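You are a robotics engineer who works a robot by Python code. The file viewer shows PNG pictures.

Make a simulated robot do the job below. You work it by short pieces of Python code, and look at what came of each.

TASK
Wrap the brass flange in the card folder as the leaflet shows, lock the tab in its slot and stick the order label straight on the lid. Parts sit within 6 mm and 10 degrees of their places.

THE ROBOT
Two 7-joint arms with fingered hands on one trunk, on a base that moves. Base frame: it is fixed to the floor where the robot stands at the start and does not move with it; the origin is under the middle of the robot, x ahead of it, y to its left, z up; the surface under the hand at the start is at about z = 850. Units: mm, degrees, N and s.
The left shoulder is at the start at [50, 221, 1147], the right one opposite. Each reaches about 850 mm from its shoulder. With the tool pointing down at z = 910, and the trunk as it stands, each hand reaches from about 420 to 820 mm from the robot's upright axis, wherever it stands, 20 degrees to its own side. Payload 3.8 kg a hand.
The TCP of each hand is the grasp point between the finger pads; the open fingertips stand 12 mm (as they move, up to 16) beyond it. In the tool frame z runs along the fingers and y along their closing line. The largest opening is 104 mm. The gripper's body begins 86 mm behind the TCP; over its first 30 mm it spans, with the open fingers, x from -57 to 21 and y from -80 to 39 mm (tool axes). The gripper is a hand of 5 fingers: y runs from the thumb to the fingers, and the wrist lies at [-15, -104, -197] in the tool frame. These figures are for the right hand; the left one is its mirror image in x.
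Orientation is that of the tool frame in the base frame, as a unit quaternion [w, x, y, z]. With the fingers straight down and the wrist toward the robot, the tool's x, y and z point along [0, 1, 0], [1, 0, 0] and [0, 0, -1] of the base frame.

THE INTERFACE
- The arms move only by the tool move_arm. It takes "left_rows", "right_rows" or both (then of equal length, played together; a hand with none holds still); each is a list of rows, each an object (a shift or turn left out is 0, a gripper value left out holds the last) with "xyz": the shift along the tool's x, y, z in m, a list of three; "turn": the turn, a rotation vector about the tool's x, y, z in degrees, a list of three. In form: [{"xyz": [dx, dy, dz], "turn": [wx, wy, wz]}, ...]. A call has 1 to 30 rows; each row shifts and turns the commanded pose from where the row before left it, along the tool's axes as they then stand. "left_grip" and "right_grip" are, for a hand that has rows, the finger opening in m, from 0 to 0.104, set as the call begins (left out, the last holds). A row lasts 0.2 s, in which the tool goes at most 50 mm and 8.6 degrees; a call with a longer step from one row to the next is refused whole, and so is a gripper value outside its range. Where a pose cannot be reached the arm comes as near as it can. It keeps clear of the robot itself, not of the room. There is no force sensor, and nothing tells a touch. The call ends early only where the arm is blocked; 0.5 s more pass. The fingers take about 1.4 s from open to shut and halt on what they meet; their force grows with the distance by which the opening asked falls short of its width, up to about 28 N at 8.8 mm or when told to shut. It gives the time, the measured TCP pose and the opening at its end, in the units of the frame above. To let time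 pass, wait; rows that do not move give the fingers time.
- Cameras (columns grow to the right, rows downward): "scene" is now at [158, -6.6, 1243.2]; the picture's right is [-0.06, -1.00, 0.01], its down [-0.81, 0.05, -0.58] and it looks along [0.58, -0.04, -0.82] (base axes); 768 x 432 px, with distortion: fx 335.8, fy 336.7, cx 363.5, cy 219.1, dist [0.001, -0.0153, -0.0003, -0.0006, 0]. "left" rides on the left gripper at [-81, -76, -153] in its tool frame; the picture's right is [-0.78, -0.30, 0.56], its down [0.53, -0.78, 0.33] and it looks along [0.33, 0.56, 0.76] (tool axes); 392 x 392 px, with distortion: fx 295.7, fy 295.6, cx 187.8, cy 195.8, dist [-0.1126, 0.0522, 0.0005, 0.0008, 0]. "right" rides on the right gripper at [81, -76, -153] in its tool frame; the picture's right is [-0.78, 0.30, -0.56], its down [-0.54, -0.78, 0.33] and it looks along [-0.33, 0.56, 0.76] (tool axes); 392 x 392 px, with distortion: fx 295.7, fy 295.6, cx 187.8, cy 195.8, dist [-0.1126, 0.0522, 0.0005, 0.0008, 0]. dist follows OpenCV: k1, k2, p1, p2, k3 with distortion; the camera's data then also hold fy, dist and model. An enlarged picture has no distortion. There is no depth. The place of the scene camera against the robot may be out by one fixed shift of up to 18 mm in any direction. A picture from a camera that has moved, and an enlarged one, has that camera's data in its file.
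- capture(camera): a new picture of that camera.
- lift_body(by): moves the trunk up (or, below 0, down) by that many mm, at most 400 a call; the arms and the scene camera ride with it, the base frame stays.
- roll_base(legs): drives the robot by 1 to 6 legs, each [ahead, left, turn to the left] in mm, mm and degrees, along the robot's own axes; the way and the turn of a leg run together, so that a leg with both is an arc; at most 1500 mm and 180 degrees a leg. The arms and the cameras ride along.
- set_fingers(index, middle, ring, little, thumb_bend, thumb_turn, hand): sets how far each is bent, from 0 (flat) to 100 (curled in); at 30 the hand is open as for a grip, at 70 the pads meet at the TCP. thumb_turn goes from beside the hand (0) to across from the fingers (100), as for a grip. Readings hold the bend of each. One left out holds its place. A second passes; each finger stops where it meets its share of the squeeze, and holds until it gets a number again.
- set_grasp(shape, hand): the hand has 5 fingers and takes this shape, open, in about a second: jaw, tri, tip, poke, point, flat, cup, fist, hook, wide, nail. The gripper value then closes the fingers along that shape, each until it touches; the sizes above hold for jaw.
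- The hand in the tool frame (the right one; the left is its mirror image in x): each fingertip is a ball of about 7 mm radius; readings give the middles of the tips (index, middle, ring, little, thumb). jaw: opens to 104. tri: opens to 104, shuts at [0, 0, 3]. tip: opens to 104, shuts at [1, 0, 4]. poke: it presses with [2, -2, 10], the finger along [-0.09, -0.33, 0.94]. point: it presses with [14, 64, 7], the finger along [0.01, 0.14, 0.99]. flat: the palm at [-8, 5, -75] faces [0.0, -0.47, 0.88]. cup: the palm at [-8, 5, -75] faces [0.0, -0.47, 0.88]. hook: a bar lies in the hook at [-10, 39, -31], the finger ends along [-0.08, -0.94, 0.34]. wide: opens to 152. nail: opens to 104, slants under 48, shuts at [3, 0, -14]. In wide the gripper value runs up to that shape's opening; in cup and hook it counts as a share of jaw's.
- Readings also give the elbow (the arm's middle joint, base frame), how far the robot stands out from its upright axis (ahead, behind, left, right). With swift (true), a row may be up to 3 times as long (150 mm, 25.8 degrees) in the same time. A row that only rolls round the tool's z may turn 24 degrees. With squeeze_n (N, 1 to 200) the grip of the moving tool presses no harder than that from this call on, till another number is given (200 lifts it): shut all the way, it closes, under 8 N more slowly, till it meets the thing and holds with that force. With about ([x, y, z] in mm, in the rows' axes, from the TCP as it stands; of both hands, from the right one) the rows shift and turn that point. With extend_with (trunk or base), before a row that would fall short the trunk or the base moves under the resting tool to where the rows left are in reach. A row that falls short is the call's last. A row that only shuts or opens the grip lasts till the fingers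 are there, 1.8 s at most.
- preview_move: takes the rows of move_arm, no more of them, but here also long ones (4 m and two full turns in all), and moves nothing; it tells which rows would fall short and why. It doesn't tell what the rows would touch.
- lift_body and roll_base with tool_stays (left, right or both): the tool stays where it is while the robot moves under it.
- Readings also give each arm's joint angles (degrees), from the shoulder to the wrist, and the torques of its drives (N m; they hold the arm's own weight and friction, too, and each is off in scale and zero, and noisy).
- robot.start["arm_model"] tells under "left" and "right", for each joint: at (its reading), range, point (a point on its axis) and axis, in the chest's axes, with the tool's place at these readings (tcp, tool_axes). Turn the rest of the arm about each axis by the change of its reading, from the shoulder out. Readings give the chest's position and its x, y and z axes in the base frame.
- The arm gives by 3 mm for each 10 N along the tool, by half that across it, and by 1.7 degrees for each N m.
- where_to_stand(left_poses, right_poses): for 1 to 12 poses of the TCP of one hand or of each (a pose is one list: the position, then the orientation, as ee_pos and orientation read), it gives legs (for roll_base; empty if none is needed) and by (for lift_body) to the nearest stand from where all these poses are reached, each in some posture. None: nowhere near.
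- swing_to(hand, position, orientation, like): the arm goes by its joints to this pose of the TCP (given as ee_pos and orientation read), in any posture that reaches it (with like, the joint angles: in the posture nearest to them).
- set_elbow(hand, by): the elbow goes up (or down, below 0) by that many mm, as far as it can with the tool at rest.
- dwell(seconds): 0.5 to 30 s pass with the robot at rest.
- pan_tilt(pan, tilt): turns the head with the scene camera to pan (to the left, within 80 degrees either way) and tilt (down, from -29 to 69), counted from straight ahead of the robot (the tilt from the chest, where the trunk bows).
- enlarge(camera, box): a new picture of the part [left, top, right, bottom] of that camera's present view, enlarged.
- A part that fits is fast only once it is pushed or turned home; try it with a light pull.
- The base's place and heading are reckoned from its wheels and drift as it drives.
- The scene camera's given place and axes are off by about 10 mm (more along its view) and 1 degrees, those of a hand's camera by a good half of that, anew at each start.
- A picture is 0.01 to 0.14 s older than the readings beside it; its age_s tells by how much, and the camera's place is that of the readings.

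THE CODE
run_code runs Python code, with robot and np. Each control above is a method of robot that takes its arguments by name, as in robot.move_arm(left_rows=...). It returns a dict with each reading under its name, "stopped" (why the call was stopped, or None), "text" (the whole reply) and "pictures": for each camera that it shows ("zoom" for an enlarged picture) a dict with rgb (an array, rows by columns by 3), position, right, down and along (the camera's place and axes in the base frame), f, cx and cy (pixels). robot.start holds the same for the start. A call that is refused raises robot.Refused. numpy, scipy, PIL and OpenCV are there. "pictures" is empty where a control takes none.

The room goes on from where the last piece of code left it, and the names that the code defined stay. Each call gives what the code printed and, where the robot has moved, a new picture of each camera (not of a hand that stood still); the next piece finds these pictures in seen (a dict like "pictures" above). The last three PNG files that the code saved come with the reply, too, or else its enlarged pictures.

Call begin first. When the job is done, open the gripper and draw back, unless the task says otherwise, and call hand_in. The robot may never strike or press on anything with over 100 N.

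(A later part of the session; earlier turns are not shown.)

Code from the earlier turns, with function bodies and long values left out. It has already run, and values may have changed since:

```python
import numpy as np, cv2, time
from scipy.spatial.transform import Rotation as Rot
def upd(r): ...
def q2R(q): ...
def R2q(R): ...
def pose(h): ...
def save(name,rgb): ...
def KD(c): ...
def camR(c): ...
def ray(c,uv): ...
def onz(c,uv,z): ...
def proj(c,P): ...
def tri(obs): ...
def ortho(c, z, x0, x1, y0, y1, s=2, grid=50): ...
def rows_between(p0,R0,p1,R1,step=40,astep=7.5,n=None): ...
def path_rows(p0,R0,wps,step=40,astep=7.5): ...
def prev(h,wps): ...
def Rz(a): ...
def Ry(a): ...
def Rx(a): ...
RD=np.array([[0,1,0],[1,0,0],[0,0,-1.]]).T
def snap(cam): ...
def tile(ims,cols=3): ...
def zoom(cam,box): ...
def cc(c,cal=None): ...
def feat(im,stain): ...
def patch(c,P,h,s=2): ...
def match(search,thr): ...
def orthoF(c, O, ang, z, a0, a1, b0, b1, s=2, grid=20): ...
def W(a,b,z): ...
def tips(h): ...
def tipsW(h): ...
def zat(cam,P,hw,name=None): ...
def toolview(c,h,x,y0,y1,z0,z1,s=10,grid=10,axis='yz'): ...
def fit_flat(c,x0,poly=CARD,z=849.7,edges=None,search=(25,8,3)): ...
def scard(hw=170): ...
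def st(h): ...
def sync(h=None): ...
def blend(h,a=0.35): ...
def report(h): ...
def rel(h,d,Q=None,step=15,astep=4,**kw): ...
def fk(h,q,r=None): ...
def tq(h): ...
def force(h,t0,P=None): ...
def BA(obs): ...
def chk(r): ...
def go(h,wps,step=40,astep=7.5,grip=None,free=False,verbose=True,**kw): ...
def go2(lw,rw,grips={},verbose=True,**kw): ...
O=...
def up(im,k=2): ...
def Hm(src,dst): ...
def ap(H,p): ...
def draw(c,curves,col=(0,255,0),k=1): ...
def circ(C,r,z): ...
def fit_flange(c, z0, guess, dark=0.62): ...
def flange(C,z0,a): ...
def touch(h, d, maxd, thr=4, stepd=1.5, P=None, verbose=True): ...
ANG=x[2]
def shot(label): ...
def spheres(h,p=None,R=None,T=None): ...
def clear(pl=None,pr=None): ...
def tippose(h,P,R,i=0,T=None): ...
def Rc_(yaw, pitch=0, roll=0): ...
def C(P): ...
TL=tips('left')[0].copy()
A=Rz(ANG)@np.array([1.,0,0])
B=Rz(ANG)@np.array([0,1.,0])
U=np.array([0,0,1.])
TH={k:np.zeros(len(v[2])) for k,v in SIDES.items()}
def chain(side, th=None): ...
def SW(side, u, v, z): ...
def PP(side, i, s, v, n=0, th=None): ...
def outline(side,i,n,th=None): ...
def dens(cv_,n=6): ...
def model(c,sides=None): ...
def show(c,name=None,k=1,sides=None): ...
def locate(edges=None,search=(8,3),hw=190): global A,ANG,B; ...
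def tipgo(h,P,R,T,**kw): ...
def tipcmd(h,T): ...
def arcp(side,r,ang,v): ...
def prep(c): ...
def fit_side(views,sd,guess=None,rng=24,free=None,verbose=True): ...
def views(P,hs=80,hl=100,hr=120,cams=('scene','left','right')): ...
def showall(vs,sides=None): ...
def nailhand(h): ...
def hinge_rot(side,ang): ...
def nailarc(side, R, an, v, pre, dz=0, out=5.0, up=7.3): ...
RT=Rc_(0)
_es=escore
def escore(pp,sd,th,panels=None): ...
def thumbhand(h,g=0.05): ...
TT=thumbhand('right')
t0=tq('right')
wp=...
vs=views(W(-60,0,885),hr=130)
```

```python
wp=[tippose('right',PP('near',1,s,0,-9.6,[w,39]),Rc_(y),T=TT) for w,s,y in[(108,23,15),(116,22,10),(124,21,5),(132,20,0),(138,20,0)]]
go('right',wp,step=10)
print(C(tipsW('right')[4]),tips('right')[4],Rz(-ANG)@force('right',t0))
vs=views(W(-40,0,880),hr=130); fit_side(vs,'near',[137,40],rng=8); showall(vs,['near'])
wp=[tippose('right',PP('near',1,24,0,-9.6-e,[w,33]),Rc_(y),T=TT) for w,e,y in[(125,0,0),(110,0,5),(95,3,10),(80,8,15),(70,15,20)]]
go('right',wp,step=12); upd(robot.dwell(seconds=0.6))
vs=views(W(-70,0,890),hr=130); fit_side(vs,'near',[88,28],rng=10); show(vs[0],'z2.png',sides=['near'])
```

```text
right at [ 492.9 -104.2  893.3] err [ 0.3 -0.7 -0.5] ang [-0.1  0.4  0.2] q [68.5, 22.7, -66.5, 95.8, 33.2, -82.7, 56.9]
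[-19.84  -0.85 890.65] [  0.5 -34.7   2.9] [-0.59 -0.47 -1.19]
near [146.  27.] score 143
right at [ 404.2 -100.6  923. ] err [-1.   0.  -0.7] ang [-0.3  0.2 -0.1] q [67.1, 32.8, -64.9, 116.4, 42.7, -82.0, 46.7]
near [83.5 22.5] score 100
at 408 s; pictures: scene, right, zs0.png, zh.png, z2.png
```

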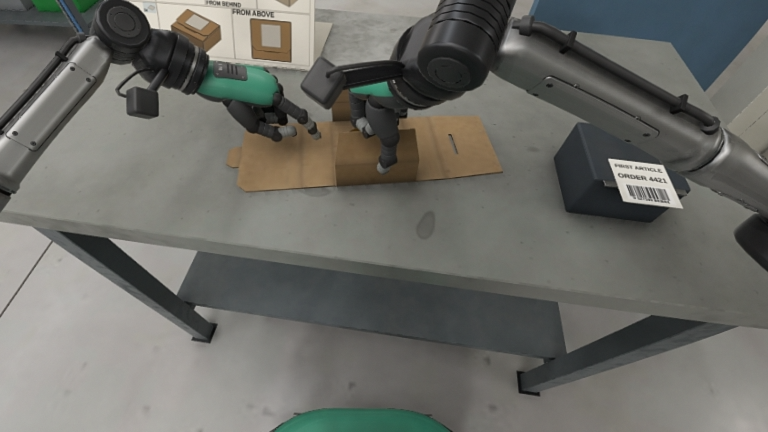

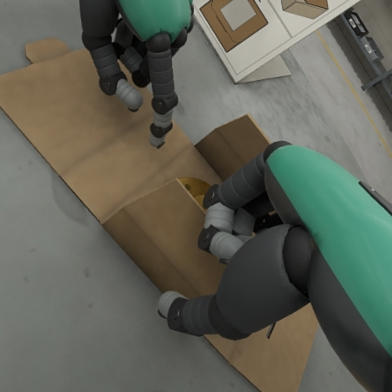

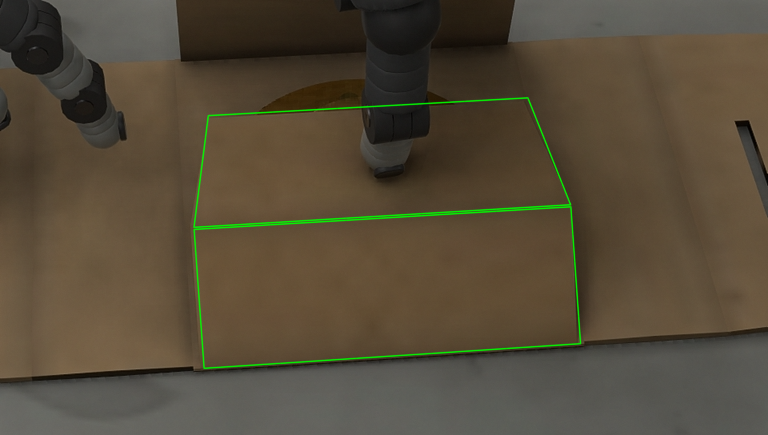

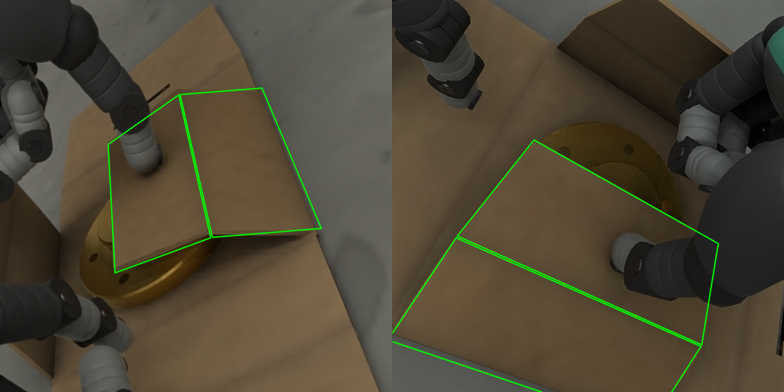

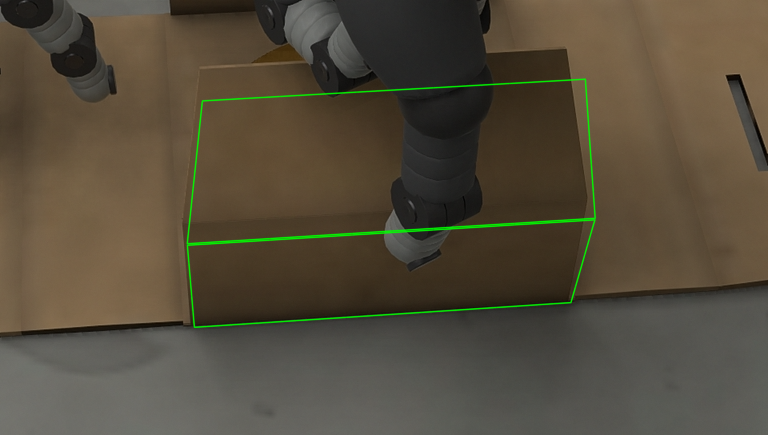

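```python
rel('right',U*40-A*10,free=True,verbose=False)
def campose(h,target,campos,roll_pref):
    # tool pose whose hand camera sits at campos and sees target at an unhidden part of its picture
    sx=1 if h=='right' else -1
    cp=np.array([81*sx,-76,-153.]); al=np.array([-0.33*sx,0.56,0.76]); rt=np.array([-0.78,0.30*sx,-0.56*sx])
    v=al-0.28*sx*rt; v/=np.linalg.norm(v)
    d=np.array(target,float)-campos; d/=np.linalg.norm(d)
    v0=roll_pref@v; ax=np.cross(v0,d); R=Rot.from_rotvec(ax/np.linalg.norm(ax)*np.arccos(v0@d)).as_matrix()@roll_pref
    return np.array(campos,float)-R@cp,R
pr=campose('right',W(0,-40,885),W(-20,-240,1040),Rc_(85,15)); print(C(pr[0]),prev('right',[pr])['text'][:200])
go('right',[(W(-40,-110,990),Rc_(55)),pr],free=True)
z=locate(edges=[1,2,3,10,11,12,13,14,20,21,22,23],search=(4,3))
vs=views(W(0,0,890),hs=100,hl=150,hr=150); fit_side(vs,'near',[91,27],rng=6); fit_side(vs,'far',[90,14],rng=6); 
show(vs[0],'z0.png',sides=['near','far']); save('z1.png',tile([show(v,k=2,sides=['near','far']) for v in vs[1:]],2))
```

```text
[  55.87 -106.71  929.44] every row is in reach
right fingertips at the last pose, as now bent (base frame): [[546.0, -237.0, 969.0], [559.0, -227.0, 970.0], [576.0, -231.0, 975.0], [587.0, -234.0, 980.0], [548.0, -233.0, 913.
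right at [ 544.3 -204.7  929.4] err [-0.3  0.2 -0. ] ang [0.1 0.2 0.1] q [78.2, 15.8, -43.9, 27.8, 108.2, -93.2, -87.8]
fit [ 477.88 -104.6     5.94] n 135 / 154 med 0.23151671581054592
near [92.5 33.5] score 211
far [94.  6.] score 305
at 412 s; pictures: scene, right, z0.png, z1.png
```

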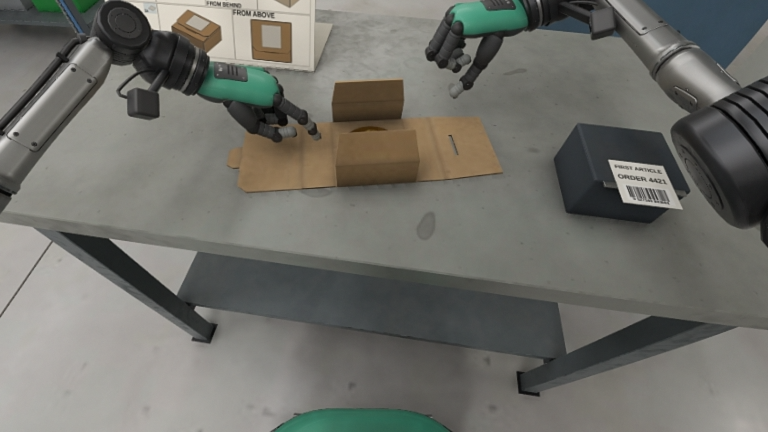

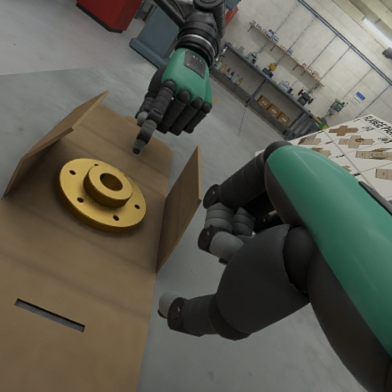

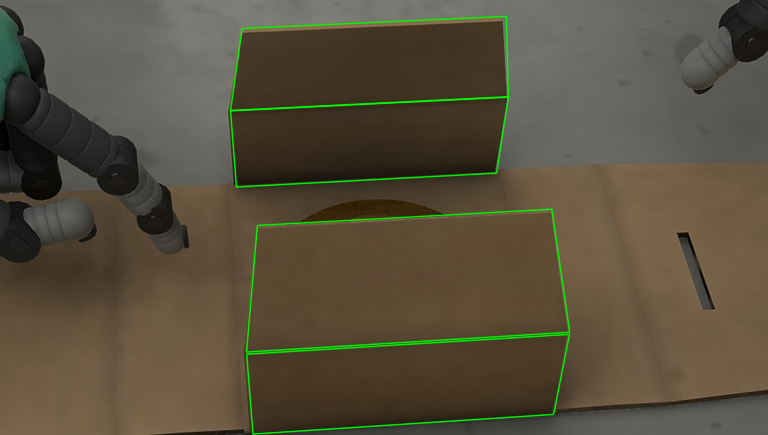

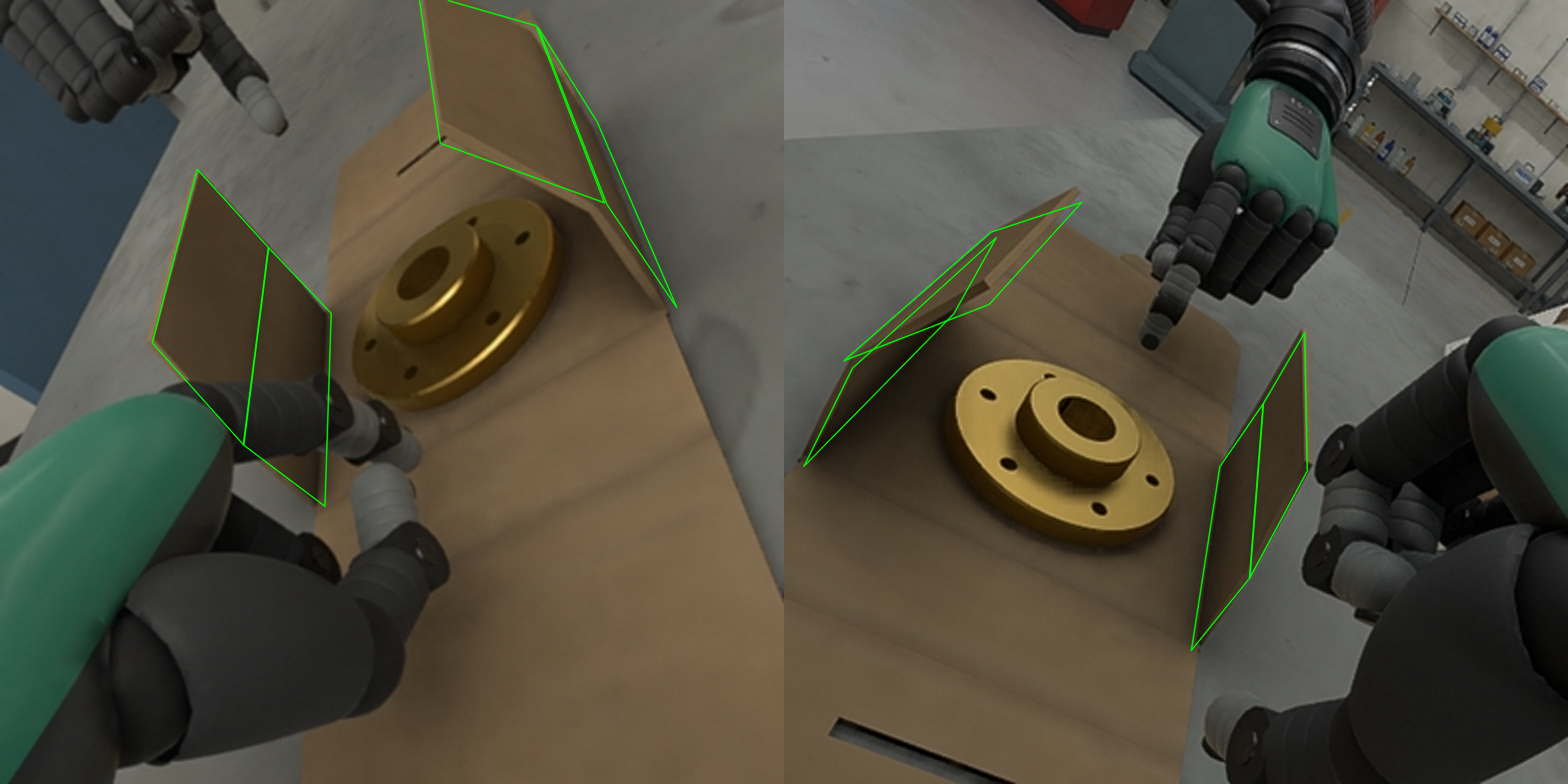

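```python
TH['near'][:]=[94,26]; TH['far'][:]=[91,10]
tipgo('left',W(-30,160,930),Rc_(-80,20),TL,free=True)
upd(robot.set_grasp(shape='flat',hand='left')); upd(robot.dwell(seconds=2)); print(tips('left')); TS=tips('left')[1].copy()
RS=Rc_(-100,20)
ps=tippose('left',PP('near',0,20,51,9.5),RS,T=TS)
print([C(ps[0]+RS@t) for t in tips('left')]); print(prev('left',[ps])['text'][:200])
print(clear(ps,tippose('right',PP('near',1,32,-10,-9.6,[82,133]),Rc_(20),T=TT)))
tipgo('left',PP('near',0,21,85,12),RS,TS,free=True)
tipgo('left',PP('near',0,21,70,12),RS,TS,free=True)
tipgo('right',W(-40,-100,990),Rc_(50),TT,free=True)
tipgo('right',W(-90,-10,950),Rc_(20),TT,free=True)
vs=views(W(-60,55,875),hs=64,hl=70,hr=70); showall(vs,['near'])
```

```text
left at [428.2 111.4 910.6] err [-1.2 -0.2  1.2] ang [-0.1 -0.4  0.1] q [32.2, 52.2, -18.3, 96.7, 104.7, -71.3, -59.5]
[[-12.3  95.9 -25.5]
 [ 10.3 106.9 -18.9]
 [ 32.5  98.1 -24.9]
 [ 54.9  76.4 -35.9]
 [-40.5  57.2 -46.7]]
[array([-80.7 ,  67.33, 873.23]), array([-60.63,  51.  , 870.79]), array([-36.97,  57.31, 873.42]), array([-10.72,  77.21, 876.33]), array([-100.9 ,  115.18,  879.91])]
every row is in reach
left fingertips at the last pose, as now bent (base frame): [[391.0, -46.0, 871.0], [413.0, -59.0, 869.0], [435.0, -52.0, 871.0], [460.0, -28.0, 875.0], [366.0, 0.0, 879.0]]
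(np.float64(44.5), array([412., -60., 871.,   8.]), array([ 435., -118.,  883.,   11.]))
left at [406.2  67.2 817.7] err [-1.5 -1.2  0.4] ang [ 0.1 -0.1 -0.2] q [36.1, 40.8, -28.1, 82.9, 103.0, -82.3, -80.3]
left at [407.4  52.9 817.4] err [-1.9 -0.6  0.1] ang [ 0.2 -0.   0.1] q [36.7, 39.5, -29.0, 83.2, 101.8, -81.4, -78.9]
right at [ 468.  -180.9  992.7] err [-0.3 -1.2 -0.2] ang [ 0.  -0.3 -0.1] q [74.3, 40.7, -54.6, 99.2, 78.3, -74.4, -5.5]
right at [ 420.2 -107.1  952.4] err [-0.6  2.  -0.5] ang [0.2 0.  0.2] q [72.6, 33.7, -64.9, 114.4, 48.2, -81.6, 45.4]
at 421 s; pictures: scene, right, left, zs0.png, zh.png
```

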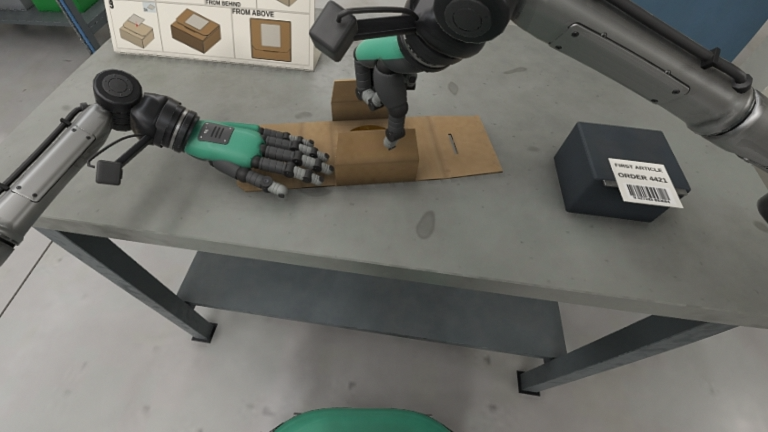

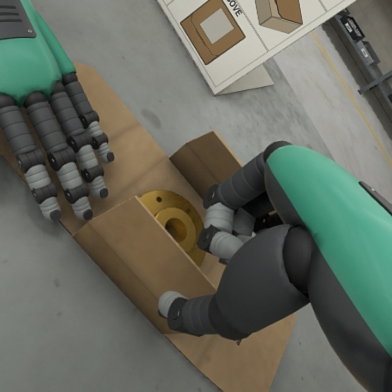

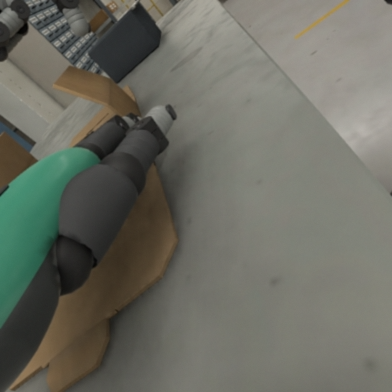

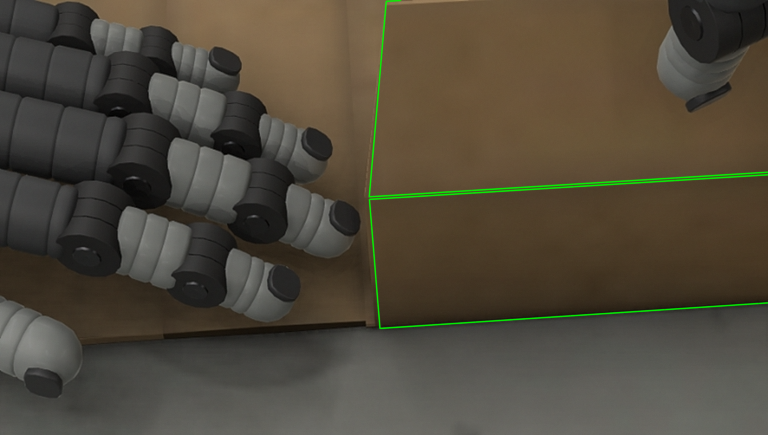

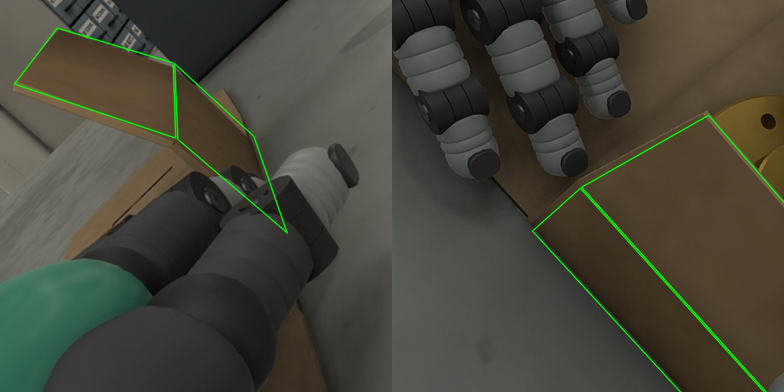

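```python
RS=Rc_(-87,20)
def sup(side,w,v=51,s=20): return tippose('left',PP(side,0,s,v,8.3,[w,0]),RS,T=TS)
go('left',[tippose('left',PP('near',0,21,68,12),RS,T=TS),tippose('left',PP('near',0,20,51,12),RS,T=TS),sup('near',88)],step=6)
RT2=Rc_(20)
def thp(w,f,s=32,e=0): return tippose('right',PP('near',1,s,-5,-9.6-e,[w,f]),RT2,T=TT)
go('right',[thp(92,26,e=14)],free=True); t0=tq('right'); tl=tq('left')
go('right',[thp(w,f) for w,f in[(93,26),(96,38),(98,50),(99,62),(99,75),(98,88)]],step=6)
print(C(tipsW('right')[4]),Rz(-ANG)@force('right',t0),C(tipsW('left')[1]),tips('left')[1])
vs=views(W(-50,30,880),hs=80,hl=80,hr=110); fit_side(vs,'near',[98,88],rng=16); showall(vs,['near'])
```

```text
left at [385.5  31.7 814.8] err [ 1.2  0.9 -2.7] ang [0.  0.1 0.4] q [25.0, 45.3, -26.3, 99.5, 97.9, -64.7, -65.3]
right at [ 434.8 -103.   935.6] err [ 0.4 -0.3 -1.1] ang [0.1 0.1 0.3] q [71.7, 32.1, -66.0, 110.3, 46.7, -78.9, 43.8]
right at [478.  -99.6 904.3] err [ 0.7 -1.4  1.1] ang [ 0.1  0.1 -0.3] q [70.5, 28.2, -67.2, 99.2, 44.9, -72.9, 39.2]
[-30.61  -5.39 901.04] [ 0.32 -0.3   2.31] [-61.29  52.87 866.74] [  9.5 105.3 -17.7]
near [114.5  62.5] score 77
at 427 s; pictures: scene, right, left, zs0.png, zh.png
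```

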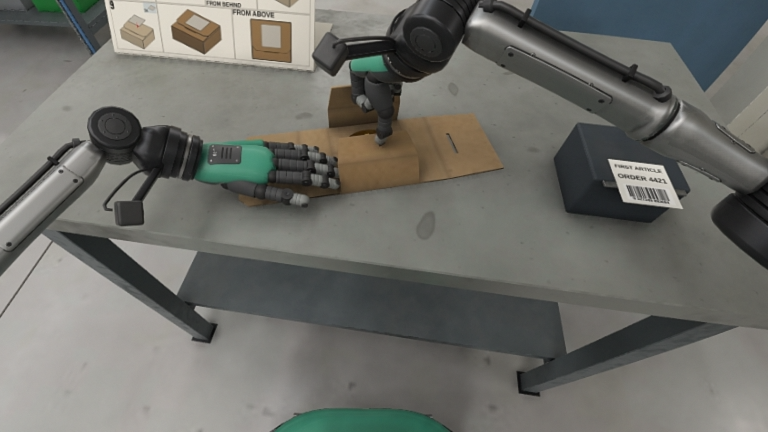

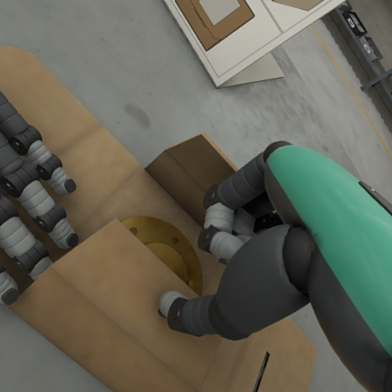

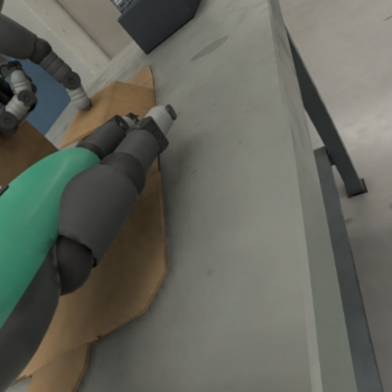

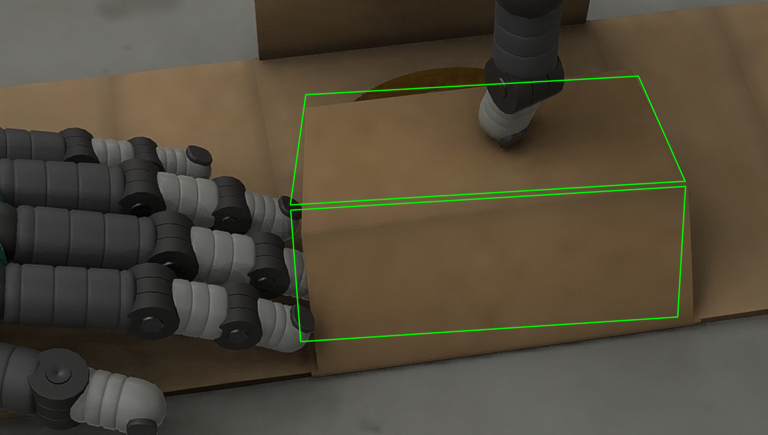

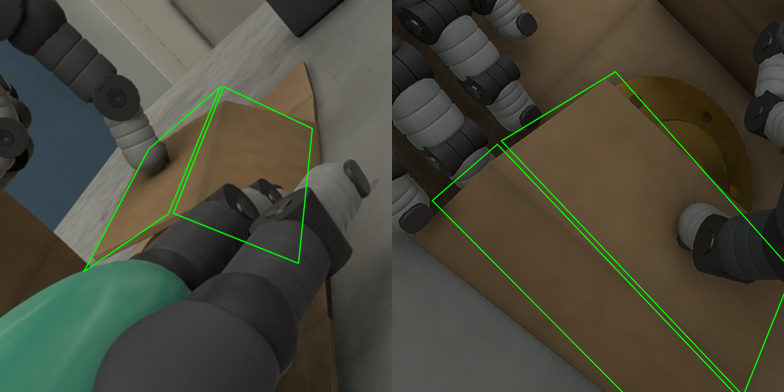

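```python
go('right',[thp(100,60,e=6),thp(95,40,e=15),thp(92,26,e=35)],step=12,verbose=False)
rel('left',A*4,verbose=False); rel('left',B*30+U*5,free=True,verbose=False)
tipgo('right',W(-40,-120,1000),Rc_(40),TT,free=True,verbose=False)
ES=[1,2,3,10,11,12,13,14,20,21,22,23]
z=locate(edges=ES,search=(20,10,4,3))
vs=views(W(-30,0,880),hs=110,hl=100,hr=130); fit_side(vs,'near',[94,35],rng=10); showall(vs)
```

```text
fit [ 468.92 -104.74   11.22] n 127 / 154 med 0.24946979352793236
near [94.5 30. ] score 215
at 432 s; pictures: scene, right, left, zs0.png, zh.png
```

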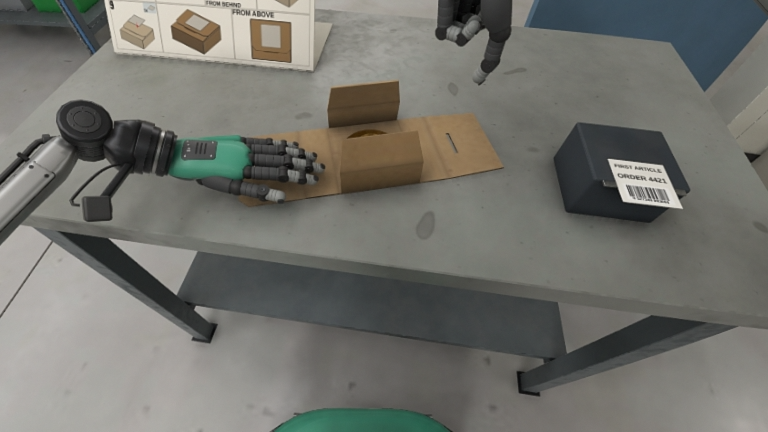

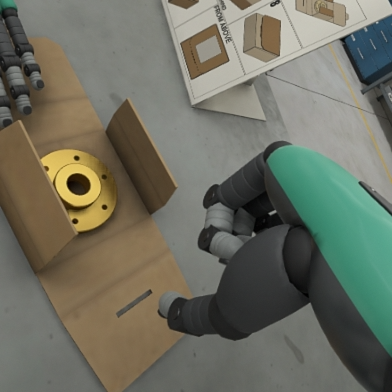

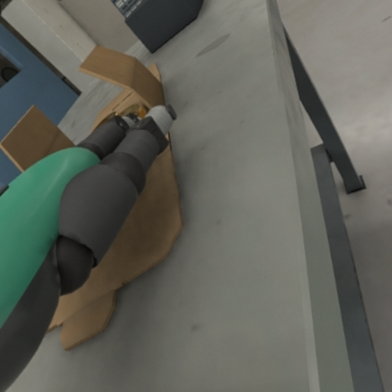

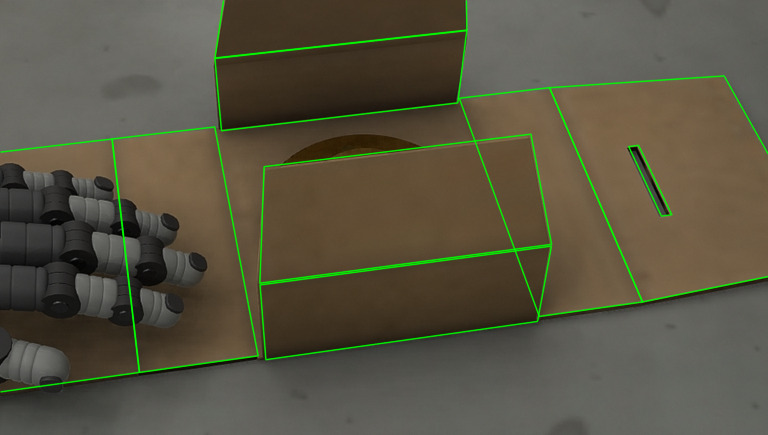

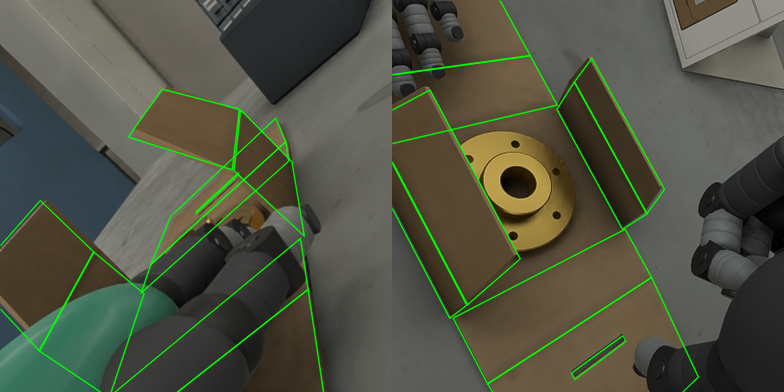

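```python
rel('left',U*50+B*40,free=True,verbose=False)
upd(robot.set_grasp(shape='point',hand='left')); upd(robot.set_grasp(shape='point',hand='right')); upd(robot.dwell(seconds=2))
TL=tips('left')[0].copy(); TR=tips('right')[0].copy(); print(TL,TR)
RLp=Rc_(-75,10)
tipgo('left',W(-25,95,890),RLp,TL,free=True); tipgo('left',W(-25,95,868),RLp,TL,free=True); tipgo('left',W(-25,95,851.5),RLp,TL,step=6)
RP=Rc_(70,12)
def fp(side,w,f,s0=39,a0=124,e=0,v=-5): return tippose('right',PP(side,1,s0-0.117*(w+f-a0),v,-8.2-e,[w,f]),RP,T=TR)
print(clear(None,fp('near',124,60)),prev('right',[fp('near',124,60)])['text'][:100])
go('right',[fp('near',94.5,30,e=40)],free=True); go('right',[fp('near',94.5,30,e=8)],free=True); t0=tq('right')
go('right',[fp('near',w,f) for w,f in[(94.5,30),(104,36),(113,43),(120,51),(122,60),(114,75)]],step=6)
print(C(tipsW('right')[0]),C(tipcmd('right',TR)),Rz(-ANG)@force('right',t0))
vs=views(W(-40,0,880),hs=80,hl=110,hr=110); fit_side(vs,'near',[116,72],rng=14); showall(vs,['near'])
```

```text
[-13.3  62.2   0.5] [13.3 63.2  0.5]
left at [410.6  44.4 880. ] err [-0.1 -0.1  0.3] ang [-0.   0.1  0. ] q [32.9, 51.0, -28.2, 110.8, 81.3, -63.0, -31.7]
left at [411.6  46.5 855.7] err [ 0.9  2.  -2. ] ang [-0.3  0.  -0.1] q [30.6, 50.5, -28.8, 109.4, 80.7, -60.7, -34.3]
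left at [410.1  43.6 845.6] err [-0.6 -0.9  4.4] ang [-0.5 -0.4  0. ] q [29.6, 49.8, -29.3, 108.3, 80.2, -59.2, -35.6]
(np.float64(88.7), array([425., -19., 858.,   8.]), array([ 455., -113.,  893.,    8.])) every row is in reach
right fingertips at the last pose, as now bent (base frame): [[455.0, -111.0, 
right at [ 389.9 -190.7  939.3] err [ 0.5 -1.1 -1.8] ang [ 0.1 -0.3 -0.1] q [56.8, 53.4, -48.8, 109.6, 99.7, -63.4, -39.8]
right at [ 414.7 -185.1  923.7] err [-0.6 -0.7  0.7] ang [0.1 0.3 0.1] q [57.9, 48.6, -50.1, 102.4, 98.8, -64.5, -42.8]
right at [ 451.5 -176.2  882.2] err [-0.8  0.9  0.9] ang [ 0.2  0.2 -0.1] q [58.4, 41.8, -53.1, 90.5, 97.9, -63.0, -50.2]
[-21.74  -4.55 895.25] [-21.72  -5.   893.97] [ 1.21 -0.06  1.43]
near [132.5  42.5] score 131
at 447 s; pictures: scene, right, left, zs0.png, zh.png
```

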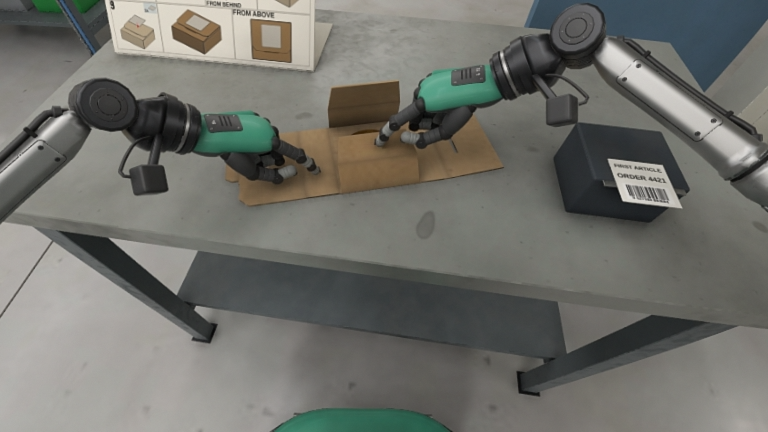

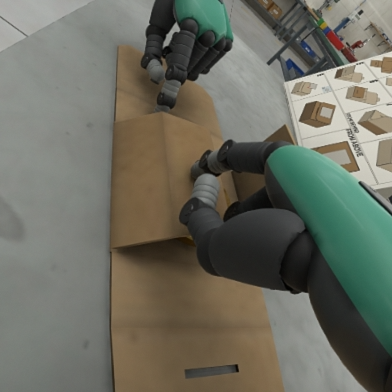

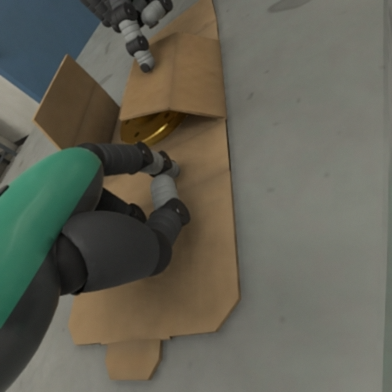

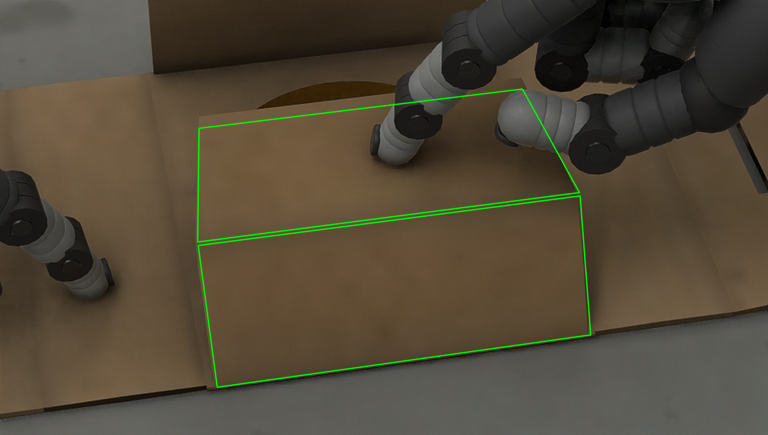

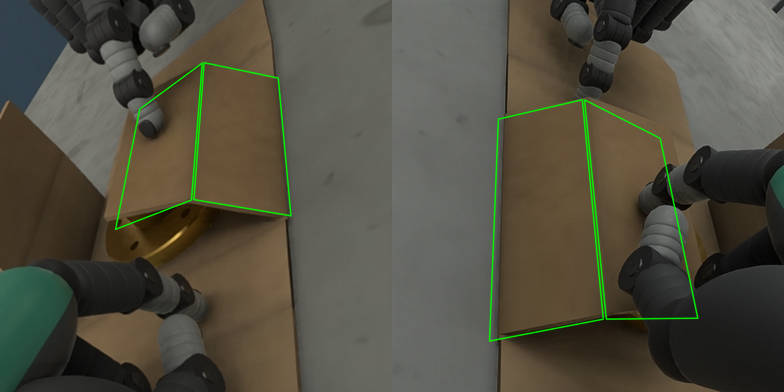

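```python
go('right',[fp('near',w,f,e=e) for w,f,e in[(115,45,5),(100,35,15),(94,30,35)]],step=12,verbose=False,free=True)
rel('left',U*50+B*40,free=True,verbose=False)
upd(robot.set_grasp(shape='flat',hand='left')); upd(robot.dwell(seconds=2)); TS=tips('left')[1].copy(); print(TS)
z=locate(edges=ES,search=(8,4,3))
RS=Rc_(-87,22); RP=Rc_(70,12)
def sup2(side,w,f,v=50.5,n=8.2):
    dc=max(9.5,(11.5-8.2*np.cos(np.radians(f)))/np.sin(np.radians(max(f,60))))
    return tippose('left',PP(side,0,43-dc,v,n,[w,0]),RS,T=TS)
def push2(side,w,f,e=0,v=5,d=35): return tippose('right',PP(side,1,d,v,-8.2-e,[w,f]),RP,T=TR)
go('left',[sup2('near',108,55,v=85)],free=True); go('left',[sup2('near',108,55,v=70)],free=True)
go('left',[sup2('near',108,55)],step=8)
go('right',[push2('near',94.5,30,e=8)],free=True)
print(C(tipsW('left')[1]),C(tipcmd('left',TS)))
vs=views(W(-55,45,885),hs=64,hl=80,hr=70,cams=('scene','right')); TH['near'][:]=[94.5,30]; showall(vs,['near'])
```

```text
[ 11.3 106.3 -19.3]
fit [ 468.7  -104.98   11.18] n 111 / 154 med 0.2477098537735633
left at [367.7  55.1 822. ] err [ 1.2  1.3 -1.1] ang [ 0.1 -0.3  0. ] q [15.9, 52.1, -20.7, 106.1, 102.7, -57.9, -65.4]
left at [369.3  39.6 822.3] err [-0.2  0.5 -0.8] ang [ 0.  -0.   0.1] q [17.6, 50.7, -22.7, 106.7, 100.2, -57.2, -62.8]
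left at [373.4  18.1 821.5] err [ 0.2 -1.9 -1.6] ang [ 0. -0. -0.] q [20.2, 48.1, -25.5, 106.4, 96.9, -56.6, -60.2]
right at [ 409.5 -174.1  919.6] err [-1.4  1.2 -0.1] ang [0.1 0.2 0.1] q [58.3, 48.3, -51.9, 103.8, 97.6, -62.7, -41.2]
[-53.84  49.57 879.49] [-53.35  50.5  880.83]
at 457 s; pictures: scene, right, left, zs0.png, zh.png
```

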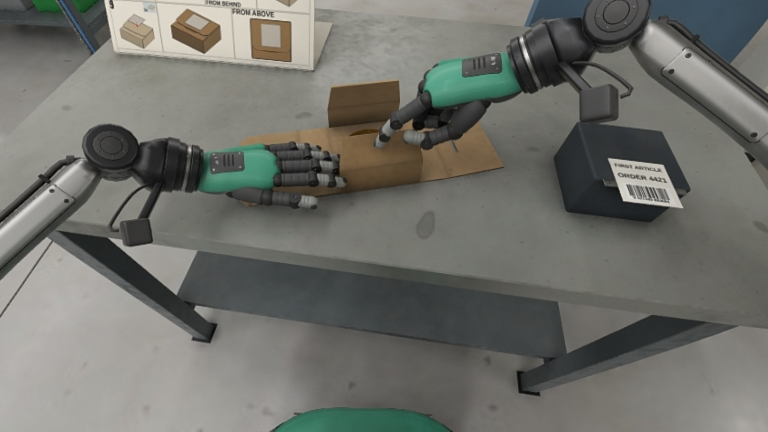

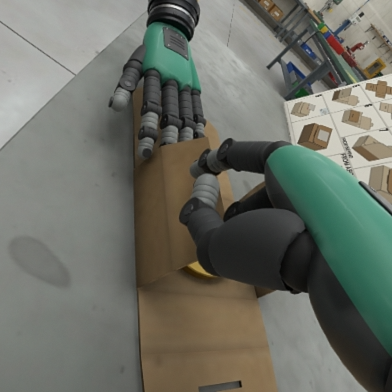

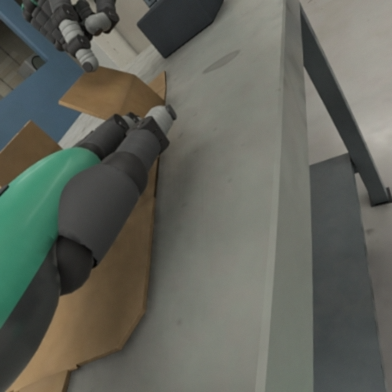

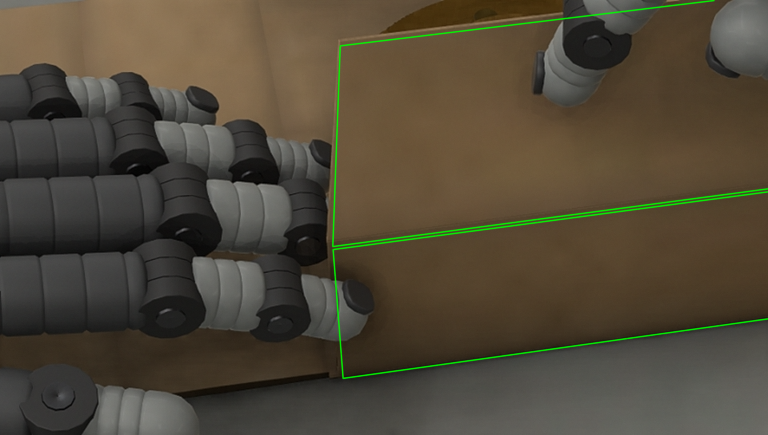

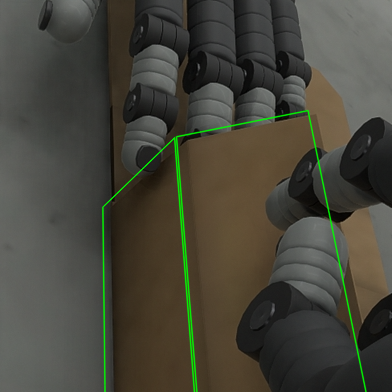

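```python
t0=tq('right')
path=[(94.5,30),(102,38),(108,48),(108,60),(107,72),(105,85),(102,98)]
go2([sup2('near',max(w,108) if f<60 else w,max(f,55)) for w,f in path],[push2('near',w,f) for w,f in path])
print(C(tipsW('right')[0]),C(tipcmd('right',TR)),Rz(-ANG)@force('right',t0),C(tipsW('left')[1]))
z=locate(edges=[20,21,22,23],search=(6,3)) if False else None
vs=views(W(-45,0,880),hs=100,hl=80,hr=110); TH['near'][:]=[102,98]; showall(vs,['near','slot'])
```

```text
left at [369.9  18.4 819.2] err [ 0.4 -0.8 -2.5] ang [0.1 0.3 0.2] q [19.5, 48.5, -25.5, 107.0, 96.7, -56.3, -59.8]
right at [ 446.7 -167.4  877.5] err [1.7 1.1 0.9] ang [ 0.4 -0.   0. ] q [57.6, 41.5, -53.3, 92.1, 96.6, -62.0, -48.9]
[-24.57   7.42 892.67] [-26.87   5.   889.3 ] [0.48 0.33 2.23] [-56.95  52.01 870.89]
at 459 s; pictures: scene, right, left, zs0.png, zh.png
```

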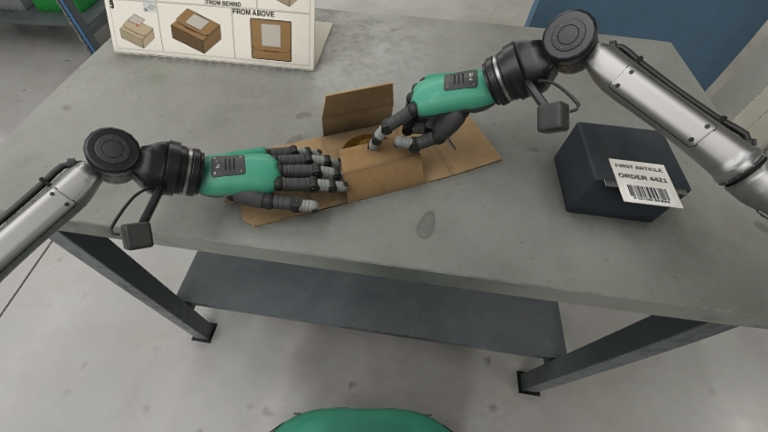

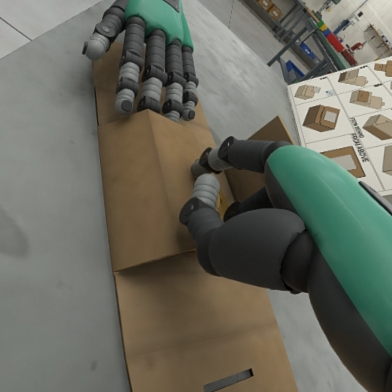

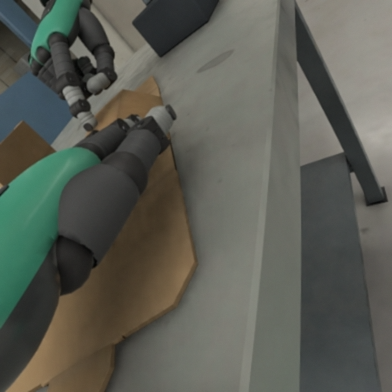

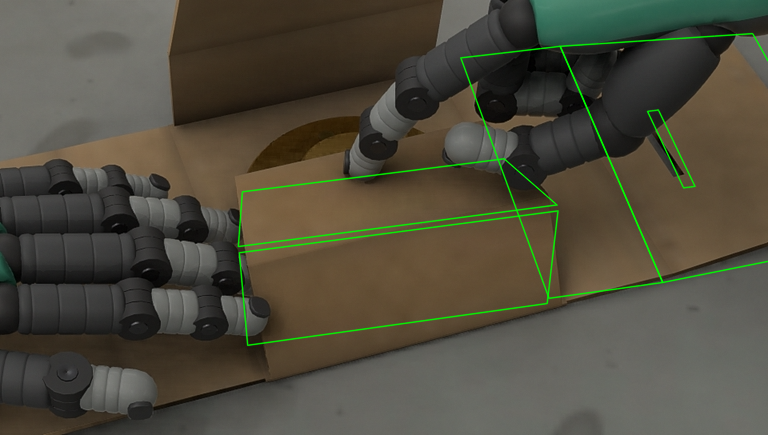

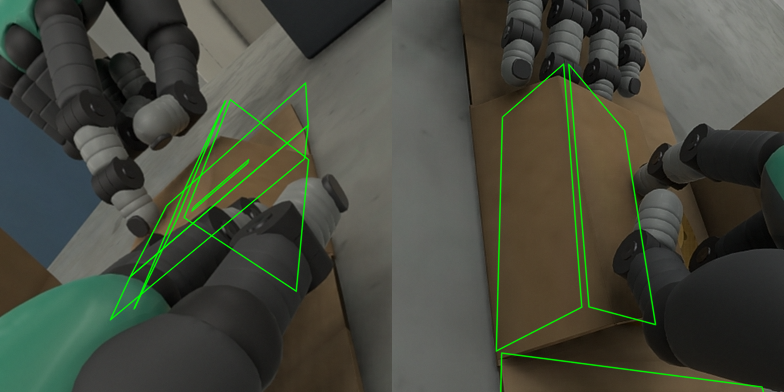

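```python
go('right',[push2('near',w,f,e=e) for w,f,e in[(105,70,5),(100,45,15),(94,30,35)]],step=12,verbose=False,free=True)
rel('left',A*2+U*2,verbose=False); rel('left',B*35+U*5,free=True,verbose=False)
tipgo('right',W(-40,-140,1000),Rc_(40),TR,free=True,verbose=False)
z=locate(edges=ES,search=(30,15,6,3))
vs=views(W(-30,0,880),hs=110,hl=100,hr=130); fit_side(vs,'near',[95,40],rng=12); showall(vs)
FL,FA=fit_flange(vs[2],853,W(0,0,0)); print(C(FL),FA-ANG)
```

```text
fit [ 457.77 -106.52   20.03] n 128 / 154 med 0.22858200363774767
near [100.   30.5] score 237
flange [  72.5  457.8 -105.    24. ]
[  0.51   1.41 853.  ] 3.96996343070062
at 466 s; pictures: scene, right, left, zs0.png, zh.png
```

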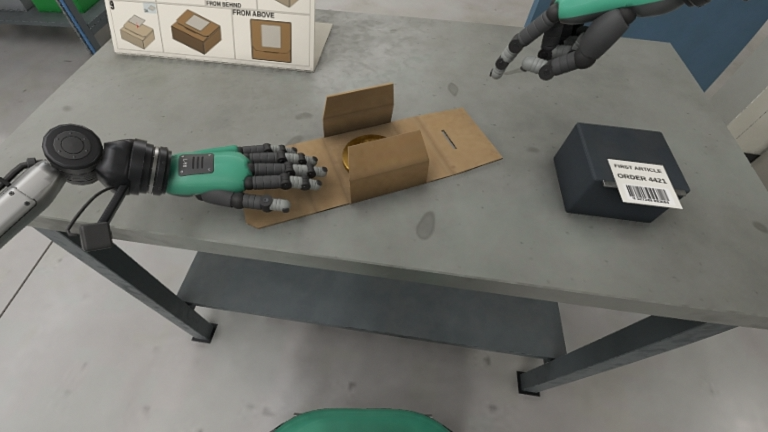

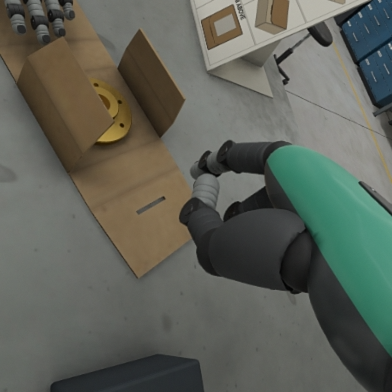

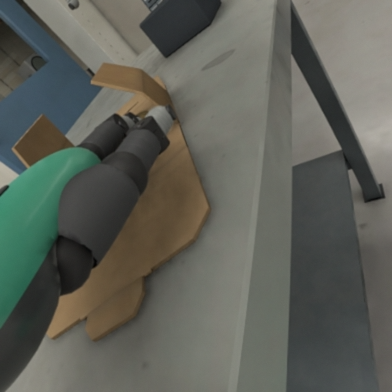

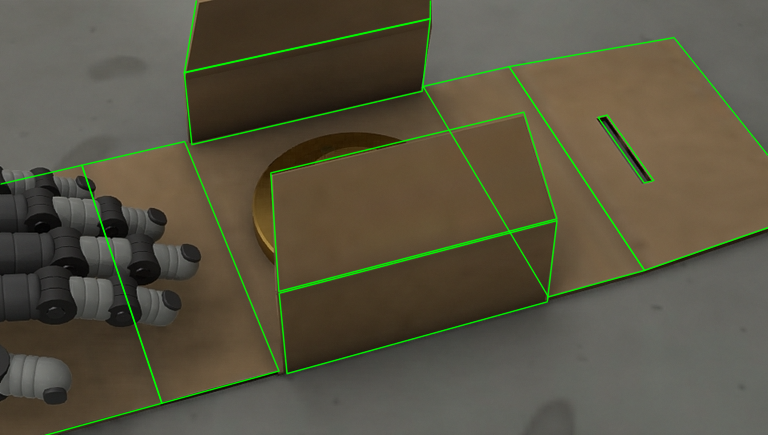

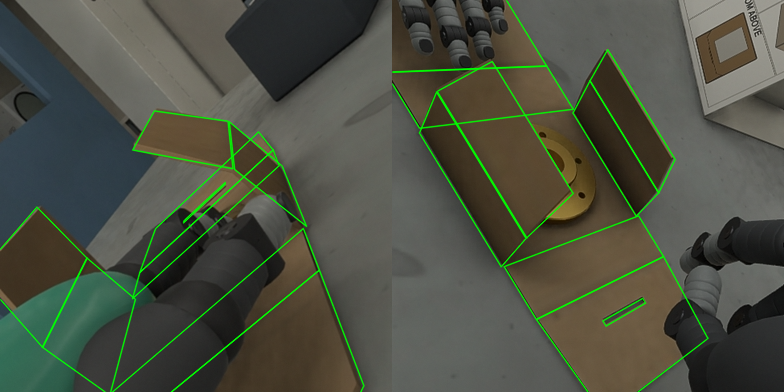

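```python
rel('left',U*50+B*30,free=True,verbose=False)
upd(robot.set_grasp(shape='point',hand='left')); upd(robot.dwell(seconds=2)); TL=tips('left')[0].copy()
def drag(dO,newang,bl=165,br=-165,yl=-50,yr=50,press=4):
    global O,ANG
    RL=Rz(yl)@Ry(-10)@RD; RR=Rz(yr)@Ry(-10)@RD
    tipgo('left',W(0,bl,890),RL,TL,free=True,verbose=False); tipgo('right',W(40,br,960),RR,TR,free=True,verbose=False); tipgo('right',W(40,br,890),RR,TR,free=True,verbose=False)
    def both(z): return tippose('left',W(0,bl,z),RL,T=TL),tippose('right',W(40,br,z),RR,T=TR)
    l,r_=both(868); go2([l],[r_],verbose=False); blend('left');blend('right')
    l,r_=both(859.5-press); go2([l],[r_],verbose=False)
    lw=[];rw=[];A0=ANG;O0=O.copy(); n=int(max(abs(newang-ANG)/2,np.linalg.norm(dO)/6))+1
    for s in np.linspace(0,1,n+1)[1:]:
        ANG=A0+(newang-A0)*s; O=O0+s*np.array([dO[0],dO[1],0]); l,r_=both(859.5-press); lw.append(l); rw.append(r_)
    go2(lw,rw)
    l,r_=both(870); l2,r2=both(910); go2([l,l2],[r_,r2],verbose=False)
drag([490-O[0],-100-O[1]],0)
tipgo('right',W(-40,-200,1000),Rc_(40),TR,free=True,verbose=False)
z=locate(edges=ES,search=(30,15,6,3)); show(z,'z0.png')
```

```text
left at [459.7 120.8 846.2] err [-0.3 -0.6  2.1] ang [-0.3 -0.3 -0.2] q [30.2, 53.3, -26.1, 100.4, 80.4, -55.1, -32.1]
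right at [ 499.8 -320.8  847.1] err [-0.3  0.5  2.1] ang [ 0.1 -0.2 -0. ] q [50.8, 56.3, -49.5, 90.5, 90.5, -47.5, -34.1]
fit [ 457.79 -106.34   19.83] n 154 / 154 med 0.21927511023945312
at 479 s; pictures: scene, right, left, z0.png
```

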